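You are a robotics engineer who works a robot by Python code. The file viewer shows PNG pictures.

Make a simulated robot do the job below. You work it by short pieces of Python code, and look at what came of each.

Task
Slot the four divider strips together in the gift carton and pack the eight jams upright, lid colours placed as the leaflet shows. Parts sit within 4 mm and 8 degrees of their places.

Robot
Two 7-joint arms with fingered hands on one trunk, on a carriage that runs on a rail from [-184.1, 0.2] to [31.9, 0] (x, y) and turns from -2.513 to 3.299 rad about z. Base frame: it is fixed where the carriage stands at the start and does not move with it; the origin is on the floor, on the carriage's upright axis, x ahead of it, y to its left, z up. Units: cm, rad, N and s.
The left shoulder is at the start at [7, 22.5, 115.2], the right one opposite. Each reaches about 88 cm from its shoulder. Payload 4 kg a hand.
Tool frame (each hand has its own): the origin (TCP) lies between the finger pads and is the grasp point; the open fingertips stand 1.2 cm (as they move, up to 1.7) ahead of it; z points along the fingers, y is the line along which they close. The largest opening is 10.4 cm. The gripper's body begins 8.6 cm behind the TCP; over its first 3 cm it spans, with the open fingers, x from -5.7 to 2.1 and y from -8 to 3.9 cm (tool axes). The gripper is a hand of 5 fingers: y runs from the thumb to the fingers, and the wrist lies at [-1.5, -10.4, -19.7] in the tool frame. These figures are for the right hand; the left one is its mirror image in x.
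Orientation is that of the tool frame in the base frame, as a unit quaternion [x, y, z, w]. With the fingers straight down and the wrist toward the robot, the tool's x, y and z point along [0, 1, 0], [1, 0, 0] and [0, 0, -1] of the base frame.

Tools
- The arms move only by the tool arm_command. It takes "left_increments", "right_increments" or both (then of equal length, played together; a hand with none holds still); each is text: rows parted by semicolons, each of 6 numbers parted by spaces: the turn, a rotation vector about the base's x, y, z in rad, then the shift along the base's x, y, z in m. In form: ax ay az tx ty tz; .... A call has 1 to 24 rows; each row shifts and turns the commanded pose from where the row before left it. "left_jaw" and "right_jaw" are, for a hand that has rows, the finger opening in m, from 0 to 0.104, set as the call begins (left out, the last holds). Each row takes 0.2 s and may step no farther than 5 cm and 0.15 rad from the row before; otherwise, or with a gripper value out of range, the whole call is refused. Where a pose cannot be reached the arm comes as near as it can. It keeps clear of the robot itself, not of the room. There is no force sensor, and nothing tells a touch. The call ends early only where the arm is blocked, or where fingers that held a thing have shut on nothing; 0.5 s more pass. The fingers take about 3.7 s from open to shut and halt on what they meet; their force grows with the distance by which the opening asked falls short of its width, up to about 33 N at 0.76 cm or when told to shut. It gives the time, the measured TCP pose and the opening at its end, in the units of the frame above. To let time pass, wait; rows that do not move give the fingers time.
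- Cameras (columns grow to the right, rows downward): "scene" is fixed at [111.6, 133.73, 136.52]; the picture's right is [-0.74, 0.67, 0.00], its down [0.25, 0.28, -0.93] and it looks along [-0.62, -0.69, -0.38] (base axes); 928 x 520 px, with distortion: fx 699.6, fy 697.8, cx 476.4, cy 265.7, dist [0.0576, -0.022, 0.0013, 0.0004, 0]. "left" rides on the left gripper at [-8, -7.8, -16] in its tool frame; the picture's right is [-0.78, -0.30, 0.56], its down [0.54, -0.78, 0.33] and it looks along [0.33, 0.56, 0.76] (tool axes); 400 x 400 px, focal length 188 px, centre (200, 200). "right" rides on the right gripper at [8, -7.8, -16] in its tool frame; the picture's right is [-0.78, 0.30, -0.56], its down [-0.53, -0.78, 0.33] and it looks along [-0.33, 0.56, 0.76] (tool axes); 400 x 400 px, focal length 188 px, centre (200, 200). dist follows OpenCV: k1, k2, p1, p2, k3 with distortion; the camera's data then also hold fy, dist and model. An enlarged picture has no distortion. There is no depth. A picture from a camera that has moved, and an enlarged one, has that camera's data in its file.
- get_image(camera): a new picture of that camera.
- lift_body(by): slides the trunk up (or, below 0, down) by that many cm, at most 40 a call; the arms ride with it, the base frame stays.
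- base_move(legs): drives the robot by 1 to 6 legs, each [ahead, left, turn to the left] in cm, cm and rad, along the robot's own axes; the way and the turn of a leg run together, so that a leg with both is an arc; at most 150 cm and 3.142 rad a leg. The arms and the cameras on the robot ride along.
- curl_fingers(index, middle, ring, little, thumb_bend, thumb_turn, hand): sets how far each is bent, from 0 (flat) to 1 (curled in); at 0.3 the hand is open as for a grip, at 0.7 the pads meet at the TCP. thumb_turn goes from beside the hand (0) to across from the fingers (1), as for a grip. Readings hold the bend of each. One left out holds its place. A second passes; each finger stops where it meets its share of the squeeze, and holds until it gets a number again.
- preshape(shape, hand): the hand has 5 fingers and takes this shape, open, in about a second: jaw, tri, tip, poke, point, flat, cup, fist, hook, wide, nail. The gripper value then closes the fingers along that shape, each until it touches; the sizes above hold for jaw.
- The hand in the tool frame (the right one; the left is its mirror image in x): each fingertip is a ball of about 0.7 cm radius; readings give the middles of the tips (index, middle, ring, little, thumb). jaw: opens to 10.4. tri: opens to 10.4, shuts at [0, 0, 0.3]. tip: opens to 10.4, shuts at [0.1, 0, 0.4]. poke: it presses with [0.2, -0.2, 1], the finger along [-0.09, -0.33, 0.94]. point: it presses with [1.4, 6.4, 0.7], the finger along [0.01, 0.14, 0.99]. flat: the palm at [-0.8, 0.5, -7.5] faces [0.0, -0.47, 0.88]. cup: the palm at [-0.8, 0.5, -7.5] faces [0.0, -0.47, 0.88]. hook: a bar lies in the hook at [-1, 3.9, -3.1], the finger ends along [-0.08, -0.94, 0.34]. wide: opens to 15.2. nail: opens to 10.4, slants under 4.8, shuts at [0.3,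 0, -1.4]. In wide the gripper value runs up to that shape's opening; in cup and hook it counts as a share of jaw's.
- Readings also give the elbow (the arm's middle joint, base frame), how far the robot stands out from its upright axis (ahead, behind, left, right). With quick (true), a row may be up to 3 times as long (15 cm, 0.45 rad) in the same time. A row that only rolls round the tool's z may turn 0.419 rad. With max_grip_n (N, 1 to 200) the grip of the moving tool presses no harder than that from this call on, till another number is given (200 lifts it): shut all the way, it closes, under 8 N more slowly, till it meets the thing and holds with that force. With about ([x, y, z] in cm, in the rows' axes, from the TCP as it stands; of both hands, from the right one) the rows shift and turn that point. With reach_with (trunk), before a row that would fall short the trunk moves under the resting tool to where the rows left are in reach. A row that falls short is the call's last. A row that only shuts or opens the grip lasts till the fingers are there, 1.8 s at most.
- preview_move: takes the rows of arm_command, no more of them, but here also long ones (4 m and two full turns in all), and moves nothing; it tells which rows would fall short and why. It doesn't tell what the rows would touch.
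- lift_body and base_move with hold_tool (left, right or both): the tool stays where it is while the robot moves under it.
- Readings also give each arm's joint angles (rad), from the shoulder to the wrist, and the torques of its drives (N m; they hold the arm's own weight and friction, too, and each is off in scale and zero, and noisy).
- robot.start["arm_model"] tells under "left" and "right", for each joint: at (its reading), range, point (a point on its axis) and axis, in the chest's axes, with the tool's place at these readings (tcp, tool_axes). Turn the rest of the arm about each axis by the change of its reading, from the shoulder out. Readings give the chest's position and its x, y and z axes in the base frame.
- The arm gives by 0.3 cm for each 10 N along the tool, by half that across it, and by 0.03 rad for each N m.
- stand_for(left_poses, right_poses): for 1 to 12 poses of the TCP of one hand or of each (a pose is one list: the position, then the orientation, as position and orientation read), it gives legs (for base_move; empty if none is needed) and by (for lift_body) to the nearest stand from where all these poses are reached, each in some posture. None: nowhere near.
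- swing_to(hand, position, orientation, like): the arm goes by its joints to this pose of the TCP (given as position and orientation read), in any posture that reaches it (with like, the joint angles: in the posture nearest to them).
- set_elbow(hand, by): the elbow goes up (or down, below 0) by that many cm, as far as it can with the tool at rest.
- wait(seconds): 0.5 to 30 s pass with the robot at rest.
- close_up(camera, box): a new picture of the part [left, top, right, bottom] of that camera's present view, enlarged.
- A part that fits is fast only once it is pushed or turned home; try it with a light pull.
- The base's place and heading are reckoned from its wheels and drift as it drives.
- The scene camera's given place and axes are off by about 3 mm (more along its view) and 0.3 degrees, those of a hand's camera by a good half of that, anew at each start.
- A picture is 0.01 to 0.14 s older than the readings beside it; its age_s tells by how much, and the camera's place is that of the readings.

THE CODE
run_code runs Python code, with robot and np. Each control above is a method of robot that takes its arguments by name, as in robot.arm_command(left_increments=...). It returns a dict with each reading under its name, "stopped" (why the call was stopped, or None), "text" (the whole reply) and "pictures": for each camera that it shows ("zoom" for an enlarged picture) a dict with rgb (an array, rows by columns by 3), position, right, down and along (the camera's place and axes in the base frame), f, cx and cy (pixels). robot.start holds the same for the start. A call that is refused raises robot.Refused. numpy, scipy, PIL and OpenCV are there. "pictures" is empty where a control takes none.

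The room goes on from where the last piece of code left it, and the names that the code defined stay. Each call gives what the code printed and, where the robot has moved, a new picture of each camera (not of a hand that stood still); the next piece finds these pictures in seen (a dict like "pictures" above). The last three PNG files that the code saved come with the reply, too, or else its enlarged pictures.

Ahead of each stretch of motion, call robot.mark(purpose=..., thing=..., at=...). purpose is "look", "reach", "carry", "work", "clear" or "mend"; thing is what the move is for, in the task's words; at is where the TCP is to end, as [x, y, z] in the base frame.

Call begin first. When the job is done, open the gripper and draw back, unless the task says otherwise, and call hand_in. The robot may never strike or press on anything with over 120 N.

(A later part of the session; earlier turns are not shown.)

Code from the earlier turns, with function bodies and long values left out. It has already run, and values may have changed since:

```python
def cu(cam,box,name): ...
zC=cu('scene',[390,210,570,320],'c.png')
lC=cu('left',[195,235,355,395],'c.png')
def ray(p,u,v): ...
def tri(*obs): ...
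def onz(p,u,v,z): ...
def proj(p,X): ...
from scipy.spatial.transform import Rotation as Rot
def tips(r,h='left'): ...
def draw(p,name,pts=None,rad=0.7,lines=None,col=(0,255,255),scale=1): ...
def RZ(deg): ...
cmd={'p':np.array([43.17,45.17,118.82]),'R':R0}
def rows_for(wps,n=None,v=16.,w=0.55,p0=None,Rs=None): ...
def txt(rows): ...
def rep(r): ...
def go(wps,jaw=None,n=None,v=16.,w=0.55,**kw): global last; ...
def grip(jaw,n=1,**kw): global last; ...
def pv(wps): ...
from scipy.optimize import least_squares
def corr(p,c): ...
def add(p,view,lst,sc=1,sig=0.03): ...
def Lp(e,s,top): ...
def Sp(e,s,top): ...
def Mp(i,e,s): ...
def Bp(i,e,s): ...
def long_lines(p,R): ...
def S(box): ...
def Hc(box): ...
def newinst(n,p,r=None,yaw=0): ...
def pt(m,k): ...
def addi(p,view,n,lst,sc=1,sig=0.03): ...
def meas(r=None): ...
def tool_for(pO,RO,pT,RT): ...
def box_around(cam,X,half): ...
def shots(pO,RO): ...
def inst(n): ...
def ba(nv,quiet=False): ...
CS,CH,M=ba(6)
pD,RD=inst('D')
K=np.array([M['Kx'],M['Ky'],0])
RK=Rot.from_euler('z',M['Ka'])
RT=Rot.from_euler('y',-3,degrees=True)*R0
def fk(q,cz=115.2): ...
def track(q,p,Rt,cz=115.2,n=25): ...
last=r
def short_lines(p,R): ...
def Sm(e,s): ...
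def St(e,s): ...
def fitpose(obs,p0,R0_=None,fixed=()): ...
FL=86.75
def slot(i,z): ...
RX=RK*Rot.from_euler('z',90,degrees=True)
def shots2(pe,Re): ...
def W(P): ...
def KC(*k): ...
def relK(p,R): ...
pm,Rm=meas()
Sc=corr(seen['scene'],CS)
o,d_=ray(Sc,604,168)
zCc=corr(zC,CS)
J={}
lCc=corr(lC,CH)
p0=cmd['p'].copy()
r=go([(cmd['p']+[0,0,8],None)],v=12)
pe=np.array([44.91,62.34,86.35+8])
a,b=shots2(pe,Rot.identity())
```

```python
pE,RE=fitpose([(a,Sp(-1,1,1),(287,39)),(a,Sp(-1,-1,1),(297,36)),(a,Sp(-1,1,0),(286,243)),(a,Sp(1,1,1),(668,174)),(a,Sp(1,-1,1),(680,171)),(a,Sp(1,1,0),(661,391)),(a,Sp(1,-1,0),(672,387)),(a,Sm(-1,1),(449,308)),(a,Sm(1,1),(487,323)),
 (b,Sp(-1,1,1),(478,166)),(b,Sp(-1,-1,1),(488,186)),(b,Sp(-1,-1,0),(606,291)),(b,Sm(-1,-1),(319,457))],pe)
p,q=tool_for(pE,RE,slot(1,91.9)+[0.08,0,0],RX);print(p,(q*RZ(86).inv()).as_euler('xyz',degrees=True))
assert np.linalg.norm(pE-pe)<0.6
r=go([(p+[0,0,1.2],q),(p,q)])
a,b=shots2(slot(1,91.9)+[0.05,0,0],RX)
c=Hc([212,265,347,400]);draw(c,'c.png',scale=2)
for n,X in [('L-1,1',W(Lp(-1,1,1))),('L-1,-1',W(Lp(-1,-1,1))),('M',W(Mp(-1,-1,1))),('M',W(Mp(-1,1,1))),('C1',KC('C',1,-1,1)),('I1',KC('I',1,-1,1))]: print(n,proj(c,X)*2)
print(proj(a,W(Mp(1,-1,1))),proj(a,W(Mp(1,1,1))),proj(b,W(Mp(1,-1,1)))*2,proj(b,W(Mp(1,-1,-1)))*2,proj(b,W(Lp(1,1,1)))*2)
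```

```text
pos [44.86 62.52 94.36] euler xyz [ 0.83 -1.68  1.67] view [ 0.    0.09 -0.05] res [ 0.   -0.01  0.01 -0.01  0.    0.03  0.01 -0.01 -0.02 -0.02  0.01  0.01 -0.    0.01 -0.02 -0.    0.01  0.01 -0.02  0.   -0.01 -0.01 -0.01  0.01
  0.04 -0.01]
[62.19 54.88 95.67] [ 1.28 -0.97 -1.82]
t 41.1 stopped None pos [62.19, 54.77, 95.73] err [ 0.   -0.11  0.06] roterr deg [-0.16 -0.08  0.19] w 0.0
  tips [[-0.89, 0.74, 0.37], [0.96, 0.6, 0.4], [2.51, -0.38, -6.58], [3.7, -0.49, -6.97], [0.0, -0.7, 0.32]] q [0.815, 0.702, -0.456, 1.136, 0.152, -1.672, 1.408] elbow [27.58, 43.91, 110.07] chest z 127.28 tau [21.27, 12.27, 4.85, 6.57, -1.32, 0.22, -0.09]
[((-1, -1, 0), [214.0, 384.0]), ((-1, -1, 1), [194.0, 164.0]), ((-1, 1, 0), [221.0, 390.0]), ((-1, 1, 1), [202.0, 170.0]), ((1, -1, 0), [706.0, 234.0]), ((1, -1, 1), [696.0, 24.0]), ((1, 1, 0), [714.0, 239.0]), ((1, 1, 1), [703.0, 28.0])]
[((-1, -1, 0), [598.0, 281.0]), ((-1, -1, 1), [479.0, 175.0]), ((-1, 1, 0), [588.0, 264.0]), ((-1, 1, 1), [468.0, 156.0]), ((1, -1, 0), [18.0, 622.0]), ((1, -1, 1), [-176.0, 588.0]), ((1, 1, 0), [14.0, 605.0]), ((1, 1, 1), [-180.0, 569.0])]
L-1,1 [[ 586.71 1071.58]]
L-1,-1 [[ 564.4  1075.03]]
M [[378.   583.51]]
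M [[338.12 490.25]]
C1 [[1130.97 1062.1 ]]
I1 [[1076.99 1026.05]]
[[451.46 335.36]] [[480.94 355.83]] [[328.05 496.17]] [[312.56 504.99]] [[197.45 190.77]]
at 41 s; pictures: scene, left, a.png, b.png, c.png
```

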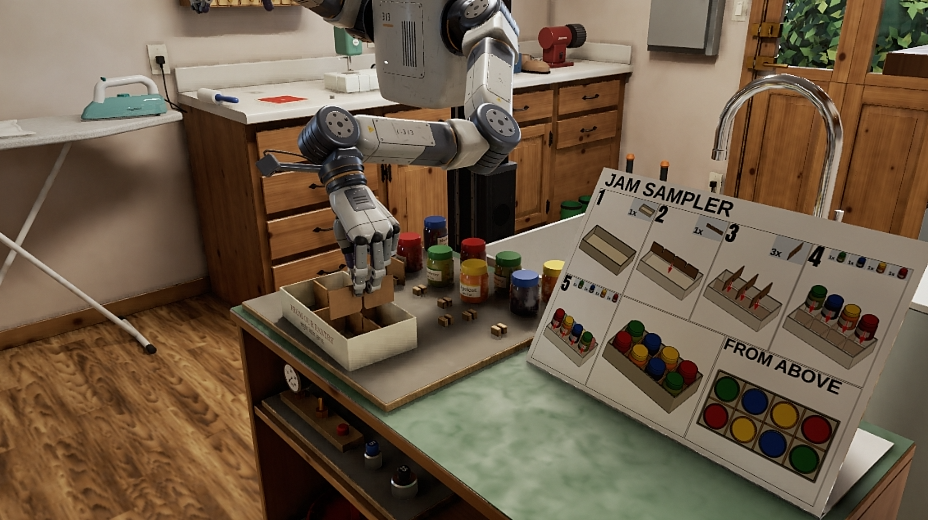

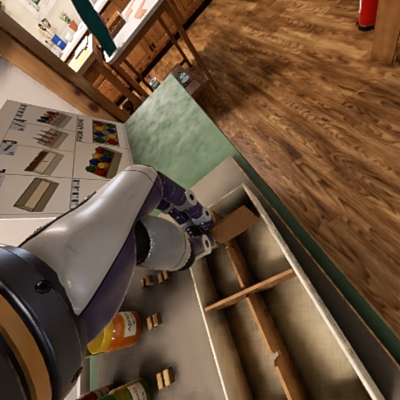

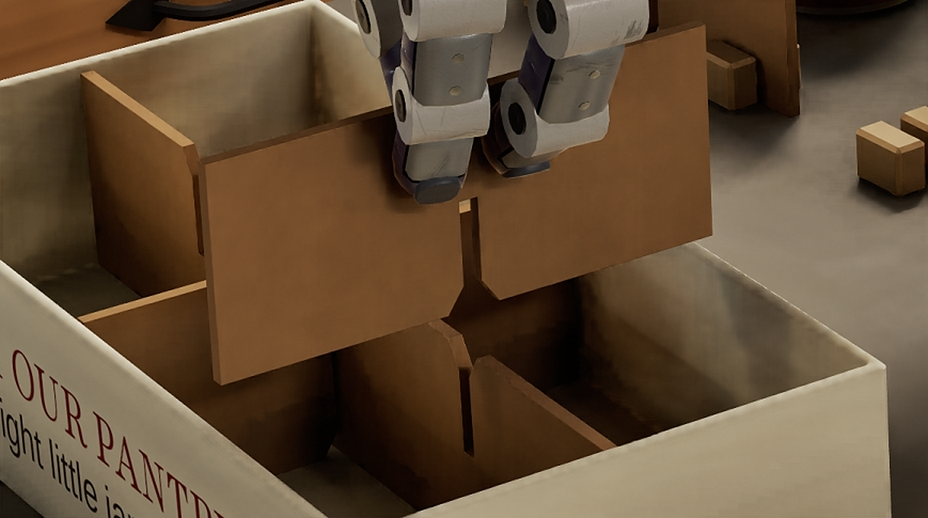

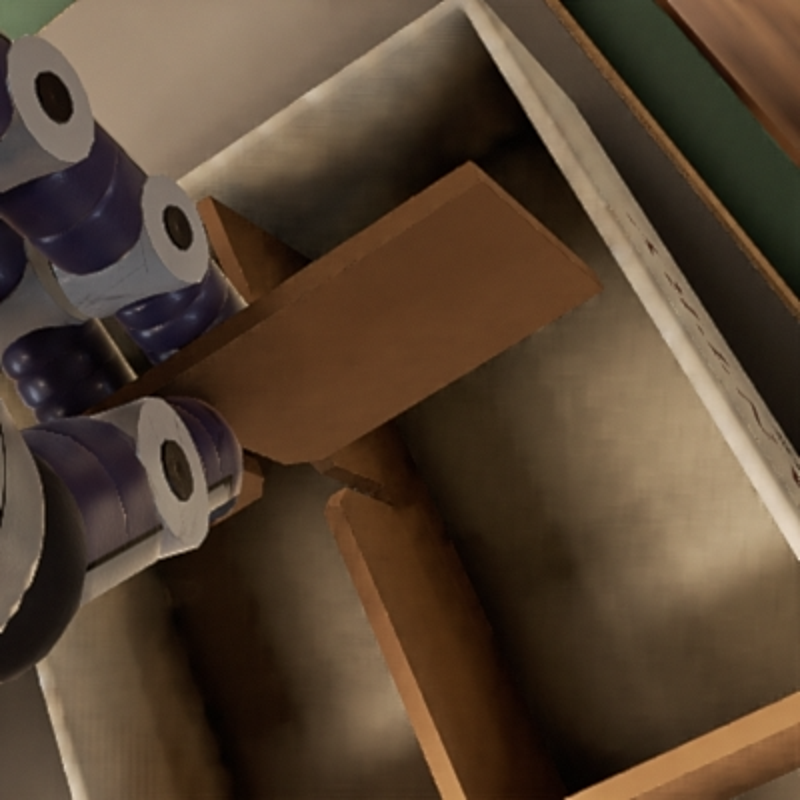

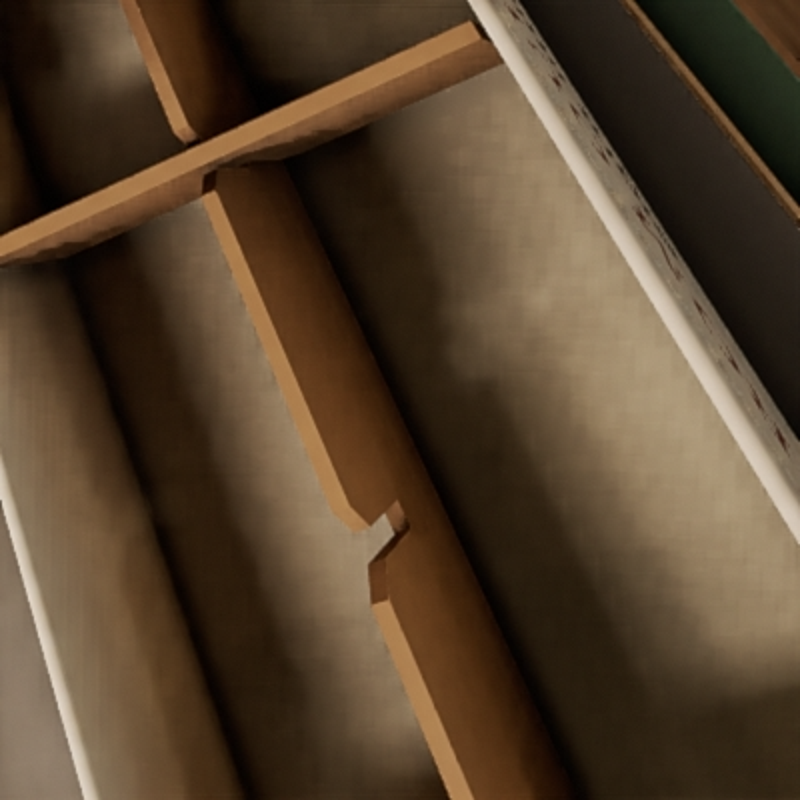

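```python
print(proj(a,KC('C',-1,1,1)),proj(b,KC('I',1,1,1))*2,proj(b,KC('C',1,1,0))*2)
def fit_long_planar(obs):
    def res(x):
        R=Rot.from_euler('z',x[2]);r=[x[3:6]/0.003*0.03,x[6:9]/0.05*0.03]
        for q,P,(u,v) in obs:
            hand=q['rgb'].shape[1]==400;sc=2 if hand else 1
            if hand: q=corr(q,x[3:9])
            X=R.apply(P)+[x[0],x[1],FL]
            r.append((proj(q,X)[0]-[u/sc,v/sc])*((X-q['position'])@q['along'])/q['f'])
        return np.concatenate(r)
    s=least_squares(res,np.r_[pD[:2],M['Ka'],np.zeros(6)],loss='soft_l1',f_scale=0.05)
    p=np.array([s.x[0],s.x[1],FL]);print('long in carton',RK.inv().apply(p-K),np.degrees(s.x[2]-M['Ka']),'view',np.degrees(s.x[3:6]),s.fun[6:])
    return p,Rot.from_euler('z',s.x[2])
lo=[(a,Lp(-1,1,1),(81,73)),(a,Lp(-1,-1,1),(93,70)),(a,Mp(-1,-1,1),(181,146)),(a,Mp(-1,-1,-1),(194,142)),(a,Mp(1,-1,1),(448,337)),(a,Mp(1,-1,-1),(462,334)),(a,Mp(1,1,1),(477,359)),(a,Mp(1,1,-1),(490,355)),
 (b,Mp(1,-1,1),(341,503)),(b,Mp(1,-1,-1),(325,512)),(b,Lp(1,1,1),(211,195)),(c,Mp(-1,-1,1),(388,599)),(c,Mp(-1,-1,-1),(371,604)),(c,Mp(0,-1,1),(216,191)),(c,Mp(0,-1,-1),(202,197))]
pD,RD=fit_long_planar(lo)
pF,RF=fitpose([(a,Sp(-1,1,1),(205,163)),(a,Sp(-1,-1,1),(198,159)),(a,Sp(-1,1,0),(221,385)),(a,Sp(1,1,1),(704,24)),(a,Sp(1,1,0),(712,235)),(a,Sm(-1,1),(447,316)),(a,Sm(1,1),(500,300)),
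 (b,Sp(-1,1,1),(470,160)),(b,Sp(-1,-1,1),(481,179)),(b,Sp(-1,-1,0),(604,288)),(b,Sm(-1,-1),(320,460))],slot(1,91.9),RX,
 fixed=[(q_,W(P),uv) for q_,P,uv in lo[8:]])
relK(pF,RF);print(RK.inv().apply(slot(1,0)-K))
```

```text
[[886.19 363.81]] [[451.51   7.45]] [[560.25  98.69]]
long in carton [-0.05 -0.08 86.75] -0.377945723565898 view [ 0.12 -0.15  0.07] [-0.01  0.   -0.   -0.    0.01 -0.    0.01  0.01 -0.01  0.01 -0.02 -0.01 -0.   -0.01  0.   -0.01  0.    0.    0.01  0.    0.    0.02  0.   -0.
 -0.01 -0.   -0.01 -0.01 -0.01 -0.01]
pos [62.01 54.8  91.95] euler xyz [-0.3   0.64 86.35] view [ 0.13 -0.11  0.05] res [-0.    0.03 -0.01  0.    0.01 -0.01 -0.    0.02 -0.01 -0.01  0.01 -0.02 -0.   -0.02 -0.01  0.01 -0.01  0.01 -0.    0.    0.05 -0.04 -0.    0.
  0.    0.    0.    0.01  0.   -0.   -0.01  0.   -0.01 -0.01 -0.01 -0.01]
in carton [-0.1   5.4  91.95] rot [-0.66 -0.25  0.5 ]
[-0.01  5.41  0.  ]
at 41 s; pictures: none, as the robot has not moved
```

```python
def rel_tool(pO,RO,pT,RT):
    D=RT*RO.inv();return pT+D.apply(cmd['p']-pO),D*cmd['R']
p,q=rel_tool(pF,RF,slot(1,91.65)+[-0.02,0,0],RX);print(p)
r=go([(p,q),(np.r_[p[:2],92.3],q)],n=8)
pe=slot(1,91.65-(p[2]-92.3))
a=S([312,272,428,338]);draw(a,'a.png',lines=short_lines(pe,RX)[1:]+long_lines(pD,RD)[1:])
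b=Hc([185,185,285,285]);draw(b,'b.png',scale=2)
```

```text
[62.27 54.84 95.37]
t 43.2 stopped None pos [62.22, 54.79, 92.37] err [-0.05 -0.05  0.07] roterr deg [-0.   -0.25  0.12] w 0.0
  tips [[-0.93, 0.63, 0.41], [0.96, 0.6, 0.4], [2.51, -0.38, -6.58], [3.7, -0.49, -6.97], [0.0, -0.7, 0.32]] q [0.778, 0.679, -0.466, 1.091, 0.127, -1.597, 1.433] elbow [27.41, 42.84, 109.21] chest z 127.28 tau [21.3, 13.06, 4.69, 6.5, -1.25, 0.15, -0.12]
at 43 s; pictures: scene, left, a.png, b.png
```

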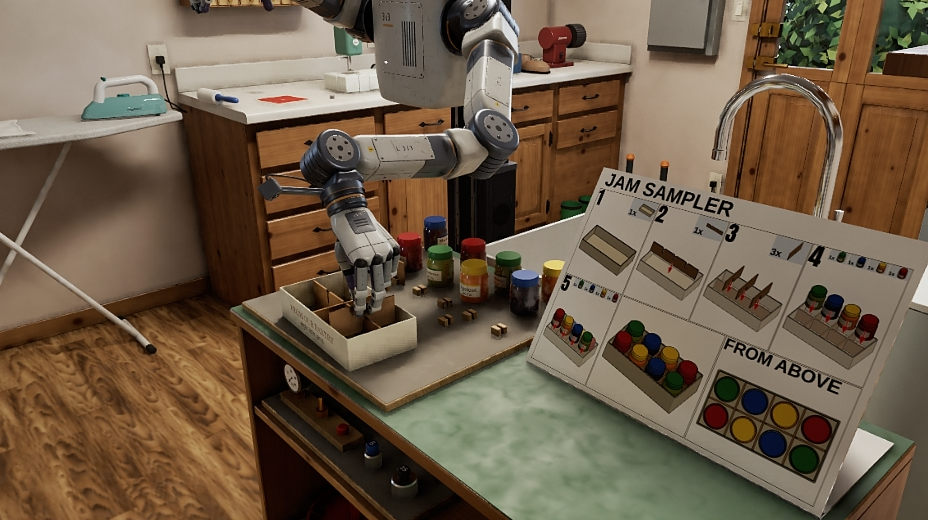

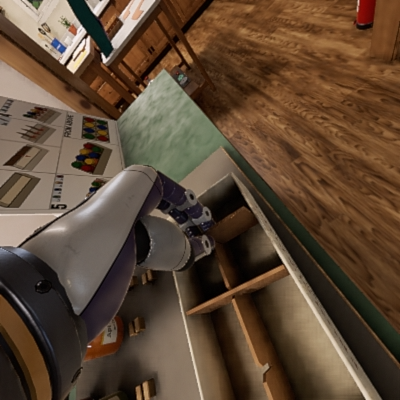

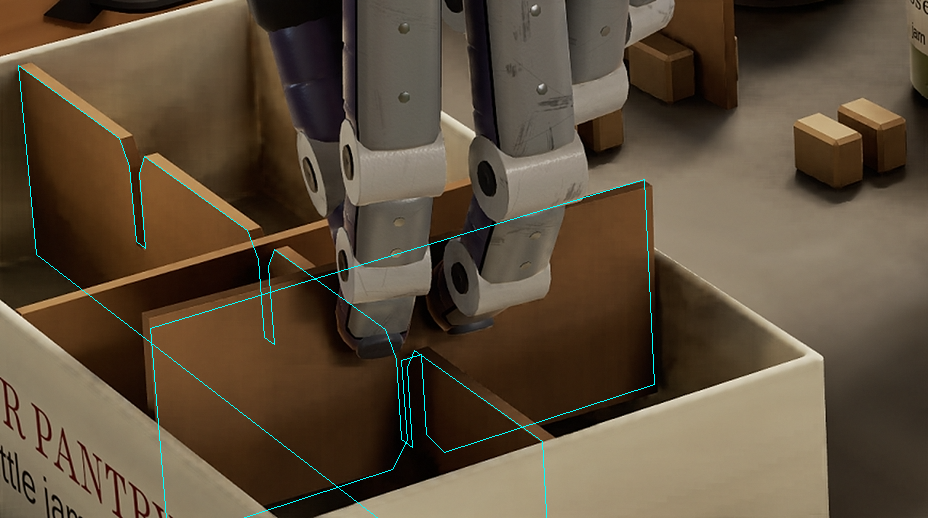

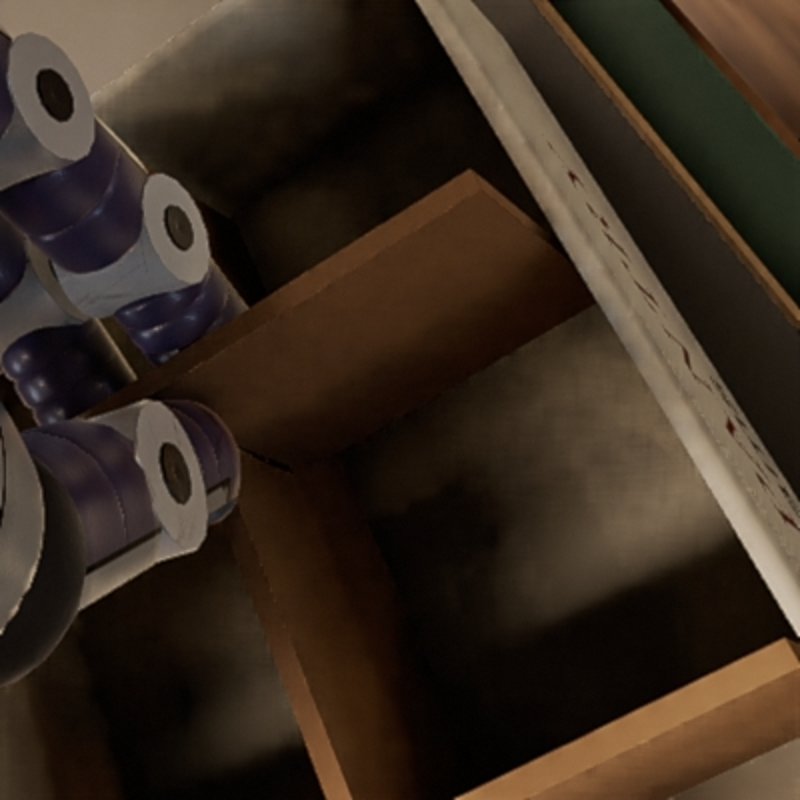

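```python
robot.mark(purpose='clear',thing='second cross divider strip',at=(cmd['p']+[0,0,2.5]).tolist())
r=grip(1.6)
pe=slot(1,FL)
a=S([312,272,428,338]);draw(a,'a.png',lines=short_lines(pe,RX)[1:]+long_lines(pD,RD)[1:])
b=Hc([185,185,285,285]);draw(b,'b.png',scale=2)
pv([(cmd['p']+[0,0,2.5],None),((45.4,36.45,95),RT),((45.4,36.45,90.15),RT)])
```

```text
t 44.6 stopped None pos [62.22, 54.78, 92.36] err [-0.05 -0.06  0.06] roterr deg [-0.   -0.25  0.12] w 1.61
  tips [[-0.9, 1.48, 0.38], [0.89, 1.6, 0.42], [2.5, -0.66, -5.79], [3.67, -0.82, -6.33], [-0.01, -1.58, 0.32]] q [0.778, 0.679, -0.466, 1.091, 0.127, -1.597, 1.433] elbow [27.41, 42.84, 109.21] chest z 127.28 tau [21.54, 12.33, 4.62, 6.33, -1.31, 0.14, -0.12]
every row is in reach
left fingertips at the last pose, as now bent (base frame): [[46.9, 35.5, 89.9], [47.0, 37.3, 89.9], [44.4, 38.9, 96.0], [44.3, 40.1, 96.5], [43.8, 36.4, 89.9]]
at 45 s; pictures: scene, left, a.png, b.png
```

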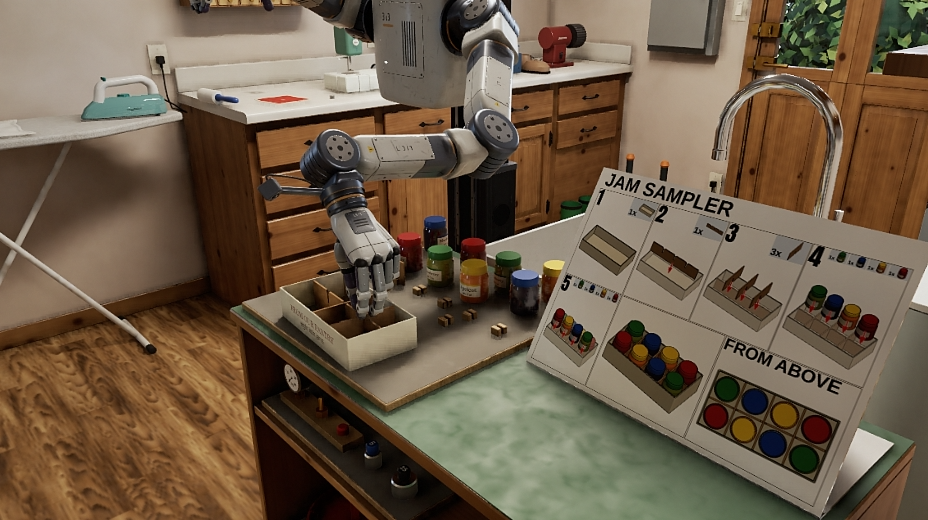

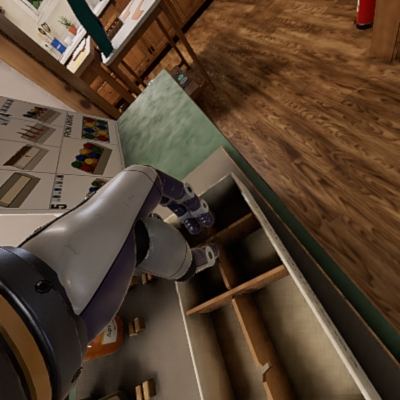

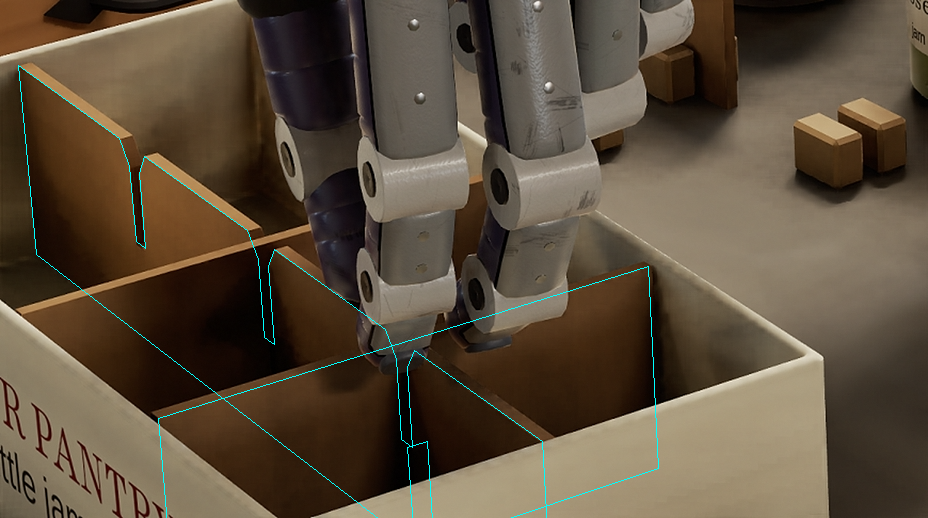

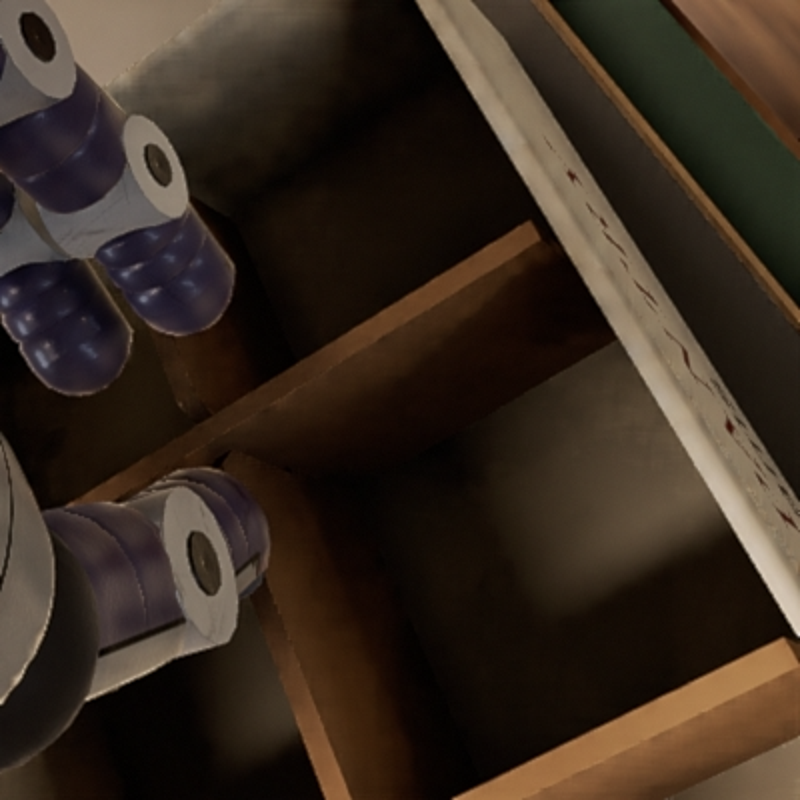

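```python
robot.mark(purpose='reach',thing='third cross divider strip',at=[44.85,36.48,90.15])
r=go([(cmd['p']+[0,0,2.7],None),((45.45,36.48,95.2),RT),((45.45,36.48,90.15),RT)])
a=S([355,215,455,295]);draw(a,'a.png',tips(last))
b=Hc([175,195,305,325]);draw(b,'b.png',scale=2)
```

```text
t 48.6 stopped None pos [45.64, 36.42, 90.05] err [ 0.19 -0.06 -0.1 ] roterr deg [0.08 0.   0.16] w 1.59
  tips [[-0.9, 1.48, 0.38], [0.89, 1.6, 0.42], [2.53, -0.76, -5.4], [3.6, -0.84, -6.22], [-0.01, -1.58, 0.32]] q [-0.084, 1.29, -0.361, 2.117, 0.55, -0.843, 0.899] elbow [7.7, 54.73, 116.94] chest z 127.29 tau [8.84, 19.17, 7.11, 4.61, -0.96, 0.44, -0.08]
at 49 s; pictures: scene, left, a.png, b.png
```

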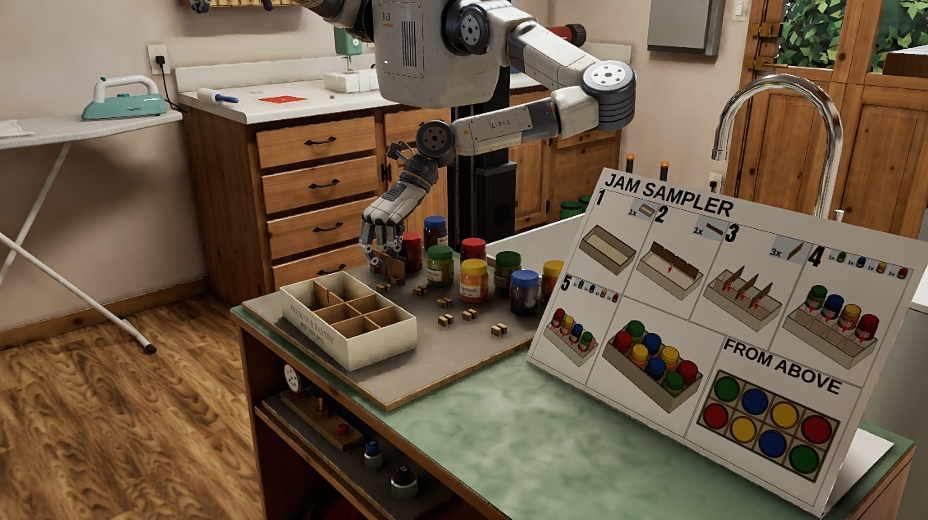

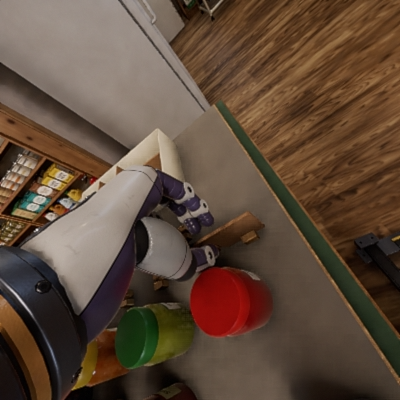

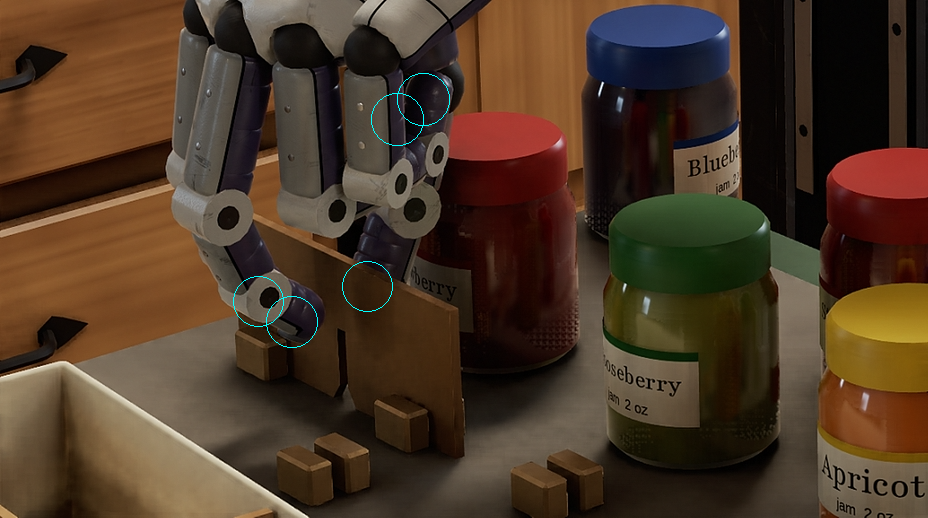

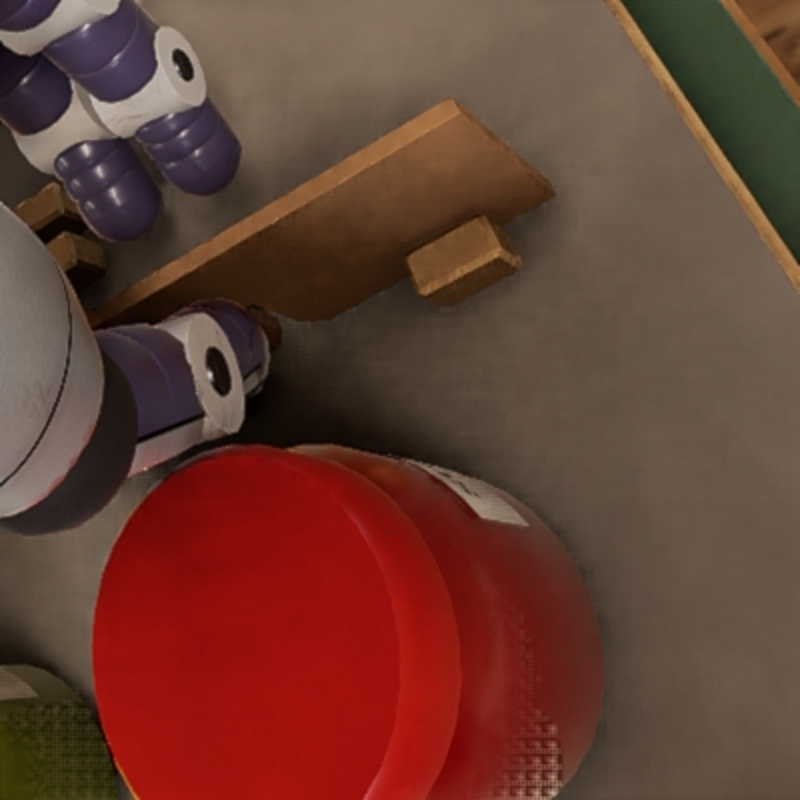

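```python
r=go([((44.78,36.48,90.15),RT)],jaw=0,n=2,max_grip_n=12)
if r['left_gripper_width']>0.2: r=grip(0,max_grip_n=12)
robot.mark(purpose='carry',thing='third cross divider strip',at=[61.3,43.9,92.3])
r=go([(cmd['p']+[0,0,8],None)],v=12)
pe=np.array([44.91,36.42,86.35+8])
a,b=shots2(pe,Rot.identity())
```

```text
t 49.5 stopped None pos [44.8, 36.46, 90.36] err [ 0.02 -0.02  0.21] roterr deg [ 0.16 -0.08  0.09] w 0.0
  tips [[-0.89, 0.67, 0.57], [0.85, 0.6, 0.56], [2.53, -0.76, -5.4], [3.6, -0.84, -6.22], [0.08, -0.95, 0.42]] q [-0.122, 1.316, -0.344, 2.138, 0.531, -0.831, 0.934] elbow [7.78, 55.09, 117.88] chest z 127.29 tau [8.07, 18.76, 6.86, 3.83, -0.71, 0.37, -0.09]
t 51.2 stopped None pos [44.84, 36.33, 98.03] err [ 0.06 -0.15 -0.12] roterr deg [0.08 0.   0.16] w 0.0
  tips [[-0.85, 0.55, 0.43], [1.0, 0.59, 0.43], [2.5, -0.52, -6.46], [3.71, -0.68, -7.12], [0.05, -0.68, 0.36]] q [-0.11, 1.555, -0.241, 2.253, 0.73, -0.845, 1.018] elbow [8.83, 56.5, 125.93] chest z 127.29 tau [9.71, 19.14, 7.04, 2.16, -0.78, 0.44, -0.1]
[((-1, -1, 0), [348.0, 247.0]), ((-1, -1, 1), [337.0, 68.0]), ((-1, 1, 0), [338.0, 250.0]), ((-1, 1, 1), [327.0, 71.0]), ((1, -1, 0), [615.0, 363.0]), ((1, -1, 1), [607.0, 175.0]), ((1, 1, 0), [605.0, 366.0]), ((1, 1, 1), [597.0, 178.0])]
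[((-1, -1, 0), [612.0, 304.0]), ((-1, -1, 1), [482.0, 194.0]), ((-1, 1, 0), [602.0, 286.0]), ((-1, 1, 1), [472.0, 174.0]), ((1, -1, 0), [23.0, 629.0]), ((1, -1, 1), [-177.0, 590.0]), ((1, 1, 0), [19.0, 612.0]), ((1, 1, 1), [-180.0, 570.0])]
at 51 s; pictures: scene, left, a.png, b.png
```

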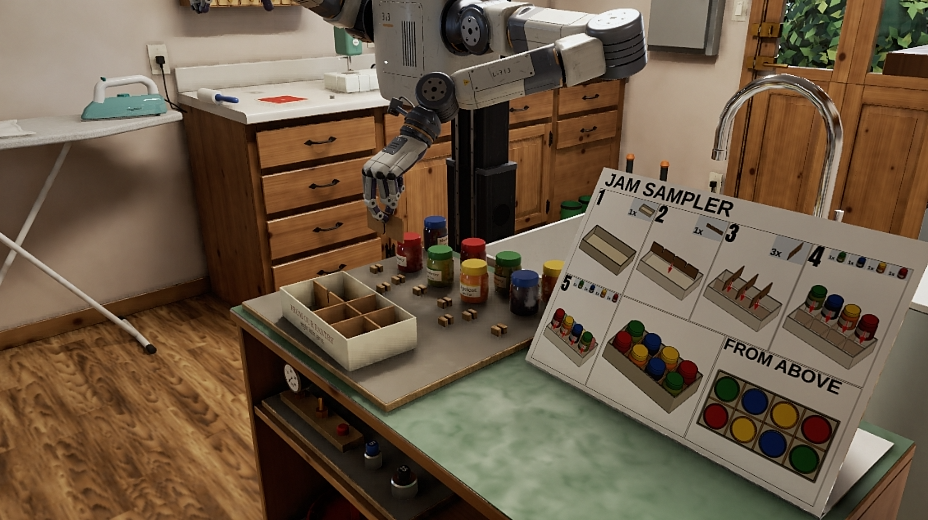

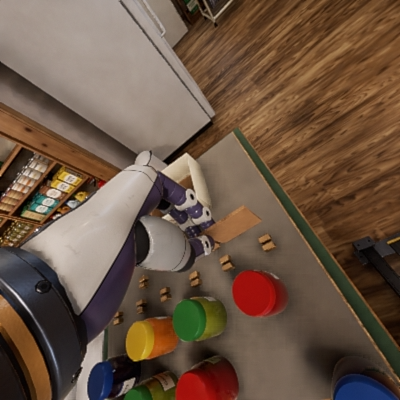

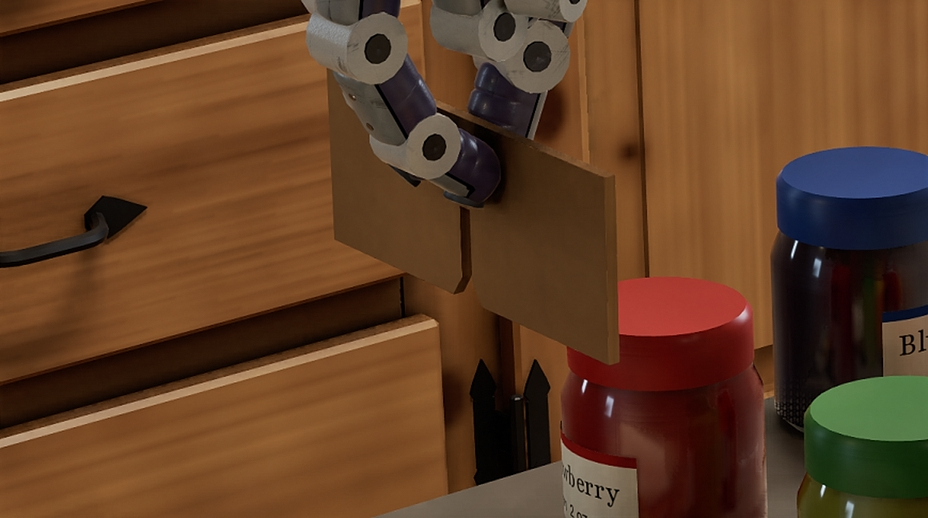

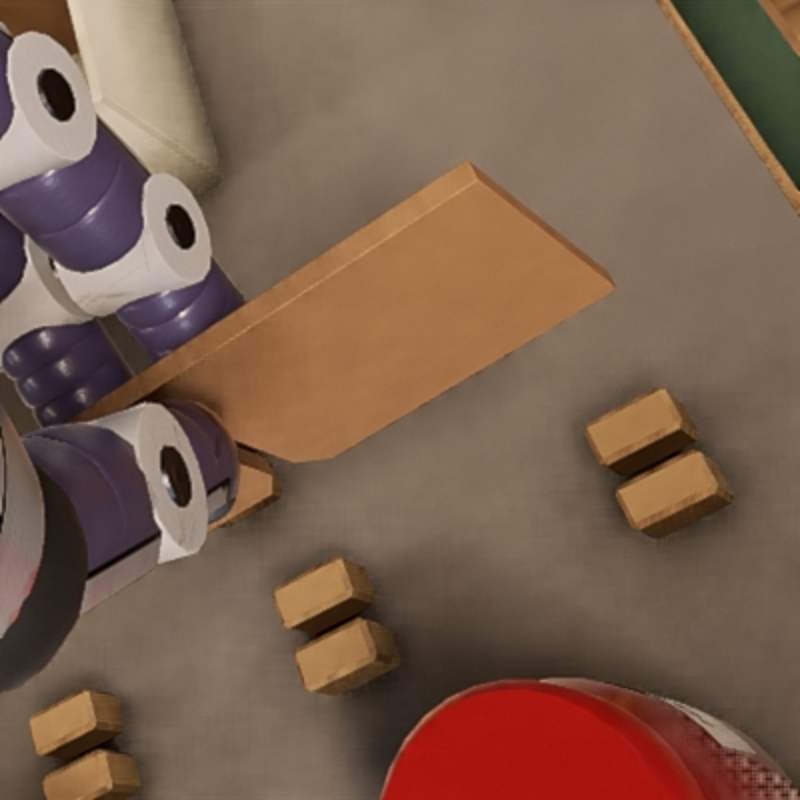

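```python
pE,RE=fitpose([(a,Sp(-1,1,0),(334,239)),(a,Sp(1,1,1),(604,178)),(a,Sp(1,-1,1),(614,175)),(a,Sp(1,1,0),(610,365)),(a,Sp(1,-1,0),(620,361)),(a,Sm(-1,1),(454,294)),(a,Sm(1,1),(482,307)),
 (b,Sp(-1,1,1),(468,160)),(b,Sp(-1,-1,1),(479,179)),(b,Sp(-1,-1,0),(618,290)),(b,Sm(-1,-1),(335,459))],pe)
p,q=tool_for(pE,RE,slot(-1,91.9)+[0.1,0,0],RX);print(p,(q*RZ(86).inv()).as_euler('xyz',degrees=True))
assert np.linalg.norm(pE-pe)<0.6
qq=track(last['left_joint angles'],p+[0,0,1.2],q,127.3);print(qq,fk(qq,127.3)[2][3]);assert abs(qq[5])<1.97
r=go([(p+[0,0,1.2],q),(p,q)])
a,b=shots2(slot(-1,91.9)+[0.05,0,0],RX)
c=Hc([195,225,305,335]);draw(c,'c.png',scale=2)
for n,X in [('L-1,1',W(Lp(-1,1,1))),('L-1,-1',W(Lp(-1,-1,1))),('M',W(Mp(-1,-1,1))),('C1',KC('C',1,-1,1)),('I1',KC('I',1,-1,1)),('C-1',KC('C',-1,-1,1))]: print(n,proj(c,X)*2)
print(proj(a,W(Mp(-1,-1,1))),proj(a,W(Mp(-1,1,1))))
```

```text
pos [44.76 36.25 94.42] euler xyz [-1.52  0.51  1.31] view [-0.1   0.01 -0.  ] res [-0.    0.01 -0.    0.    0.    0.   -0.   -0.01 -0.    0.01 -0.01 -0.01  0.02 -0.   -0.    0.   -0.01  0.01  0.01 -0.    0.    0.  ]
[61.28 43.87 95.57] [ 3.57  1.28 -1.46]
[ 0.8   0.58 -0.53  1.33  0.07 -1.94  1.52] [ 29.02  40.3  108.37]
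t 54.8 stopped None pos [61.19, 43.91, 95.63] err [-0.09  0.04  0.06] roterr deg [ 0.   -0.22  0.1 ] w 0.0
  tips [[-0.85, 0.55, 0.43], [0.97, 0.6, 0.36], [2.62, -0.5, -6.61], [3.71, -0.58, -7.11], [0.05, -0.68, 0.36]] q [0.789, 0.578, -0.541, 1.325, 0.066, -1.916, 1.541] elbow [28.83, 40.1, 107.8] chest z 127.25 tau [21.76, 9.17, 4.79, 6.57, -1.24, -0.03, -0.13]
[((-1, -1, 0), [222.0, 371.0]), ((-1, -1, 1), [201.0, 165.0]), ((-1, 1, 0), [229.0, 376.0]), ((-1, 1, 1), [207.0, 169.0]), ((1, -1, 0), [694.0, 242.0]), ((1, -1, 1), [680.0, 44.0]), ((1, 1, 0), [701.0, 246.0]), ((1, 1, 1), [687.0, 48.0])]
[((-1, -1, 0), [611.0, 276.0]), ((-1, -1, 1), [470.0, 163.0]), ((-1, 1, 0), [601.0, 260.0]), ((-1, 1, 1), [460.0, 144.0]), ((1, -1, 0), [32.0, 625.0]), ((1, -1, 1), [-173.0, 584.0]), ((1, 1, 0), [28.0, 608.0]), ((1, 1, 1), [-176.0, 565.0])]
L-1,1 [[354.7  460.17]]
L-1,-1 [[338.06 467.94]]
M [[235.87 161.85]]
C1 [[733.25 308.29]]
I1 [[700.4  296.88]]
C-1 [[ 51.2  627.99]]
[[454.25 334.21]] [[479.35 352.27]]
at 55 s; pictures: scene, left, a.png, b.png, c.png
```

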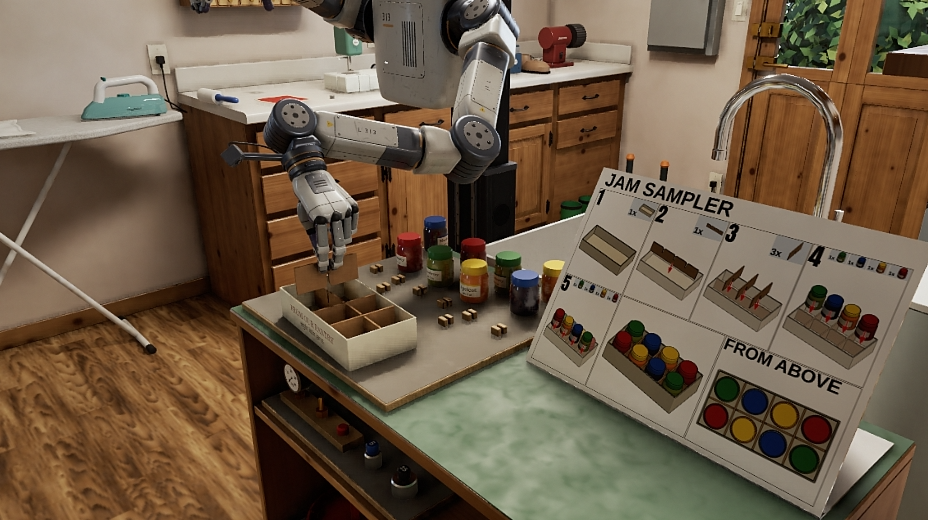

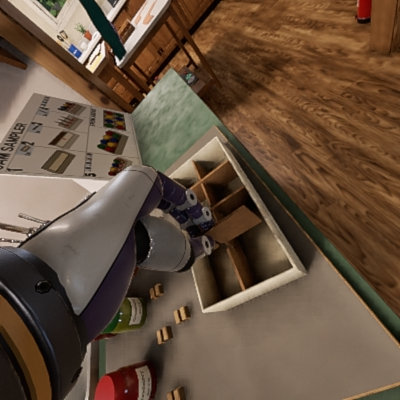

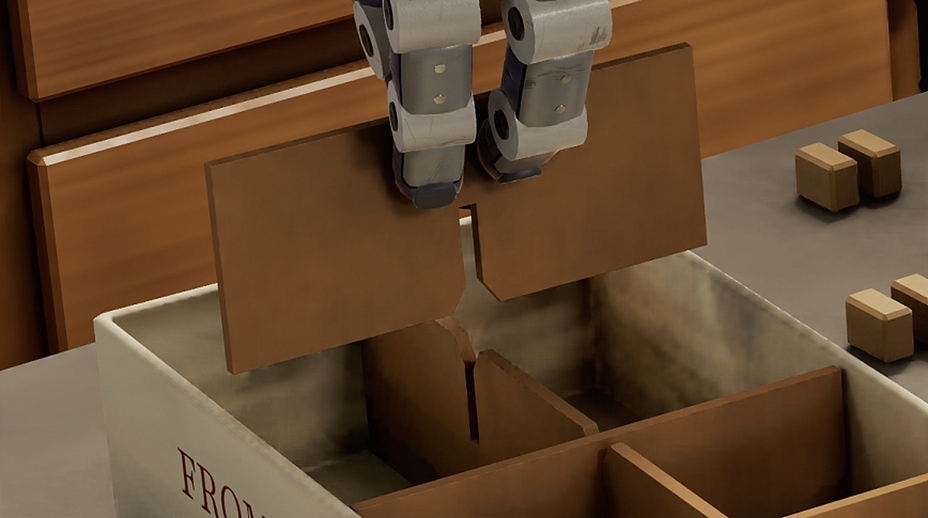

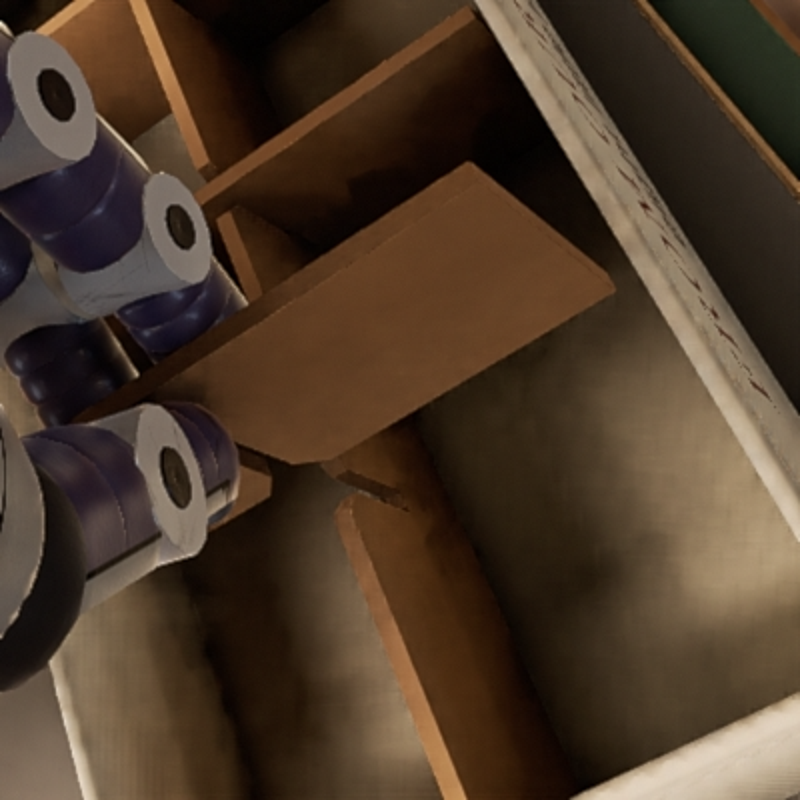

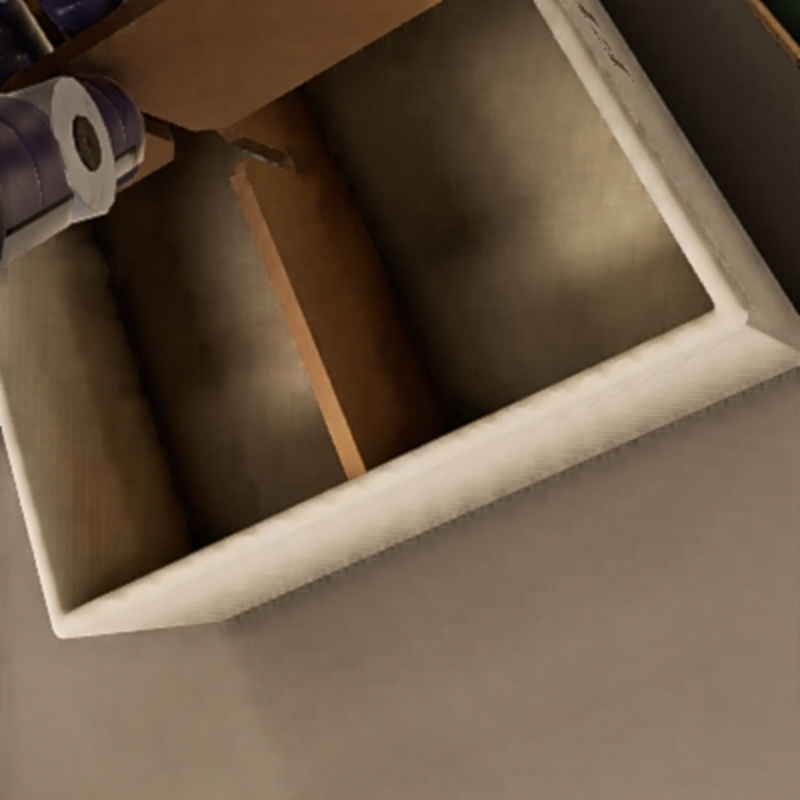

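```python
pF,RF=fitpose([(a,Sp(-1,1,1),(211,167)),(a,Sp(-1,-1,1),(204,163)),(a,Sp(-1,1,0),(233,374)),(a,Sp(1,1,1),(692,45)),(a,Sp(1,1,0),(706,244)),(a,Sm(-1,1),(453,314)),(a,Sm(1,1),(501,301)),
 (b,Sp(-1,1,1),(468,161)),(b,Sp(-1,-1,1),(479,180)),(b,Sp(-1,-1,0),(617,291)),(b,Sm(-1,-1),(332,460))],slot(-1,91.9),RX,
 fixed=[(c,W(Mp(-1,-1,1)),(245,170)),(c,W(Mp(-1,-1,-1)),(230,178)),(c,KC('C',1,-1,1),(750,320)),(c,KC('I',1,-1,1),(716,307)),(c,KC('C',-1,-1,1),(56,639)),(b,W(Mp(0,-1,1)),(230,211))])
relK(pF,RF);print(RK.inv().apply(slot(-1,0)-K))
p,q=rel_tool(pF,RF,slot(-1,91.65)+[0.03,0,0],RX);print(p)
assert np.linalg.norm(p-cmd['p'])<0.5
r=go([(p,q),(np.r_[p[:2],92.3],q)],n=8)
pe=slot(-1,91.65-(p[2]-92.3))
a=S([275,255,391,321]);draw(a,'a.png',lines=short_lines(pe,RX)[1:]+long_lines(pD,RD)[1:])
b=Hc([185,185,285,285]);draw(b,'b.png',scale=2)
```

```text
pos [61.16 43.85 91.9 ] euler xyz [ 0.2  -0.43 85.51] view [ 0.19 -0.18 -0.07] res [-0.01  0.    0.   -0.    0.01  0.01 -0.01  0.01  0.01 -0.   -0.04  0.01  0.01 -0.01 -0.01  0.   -0.01  0.   -0.    0.01 -0.   -0.01 -0.01 -0.01
  0.01 -0.   -0.02 -0.01 -0.02  0.01  0.04  0.01  0.02 -0.01]
in carton [-0.15 -5.58 91.9 ] rot [ 0.45  0.17 -0.34]
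[-0.08 -5.57  0.  ]
[61.36 43.9  95.32]
t 56.7 stopped None pos [61.29, 43.82, 92.28] err [-0.07 -0.08 -0.02] roterr deg [-0.23 -0.03  0.34] w 0.0
  tips [[-0.85, 0.55, 0.43], [0.97, 0.6, 0.36], [2.62, -0.5, -6.61], [3.71, -0.58, -7.11], [0.05, -0.68, 0.36]] q [0.752, 0.557, -0.536, 1.274, 0.056, -1.854, 1.573] elbow [28.64, 39.72, 106.8] chest z 127.25 tau [21.71, 8.83, 4.68, 6.21, -1.39, 0.08, -0.08]
at 57 s; pictures: scene, left, a.png, b.png
```

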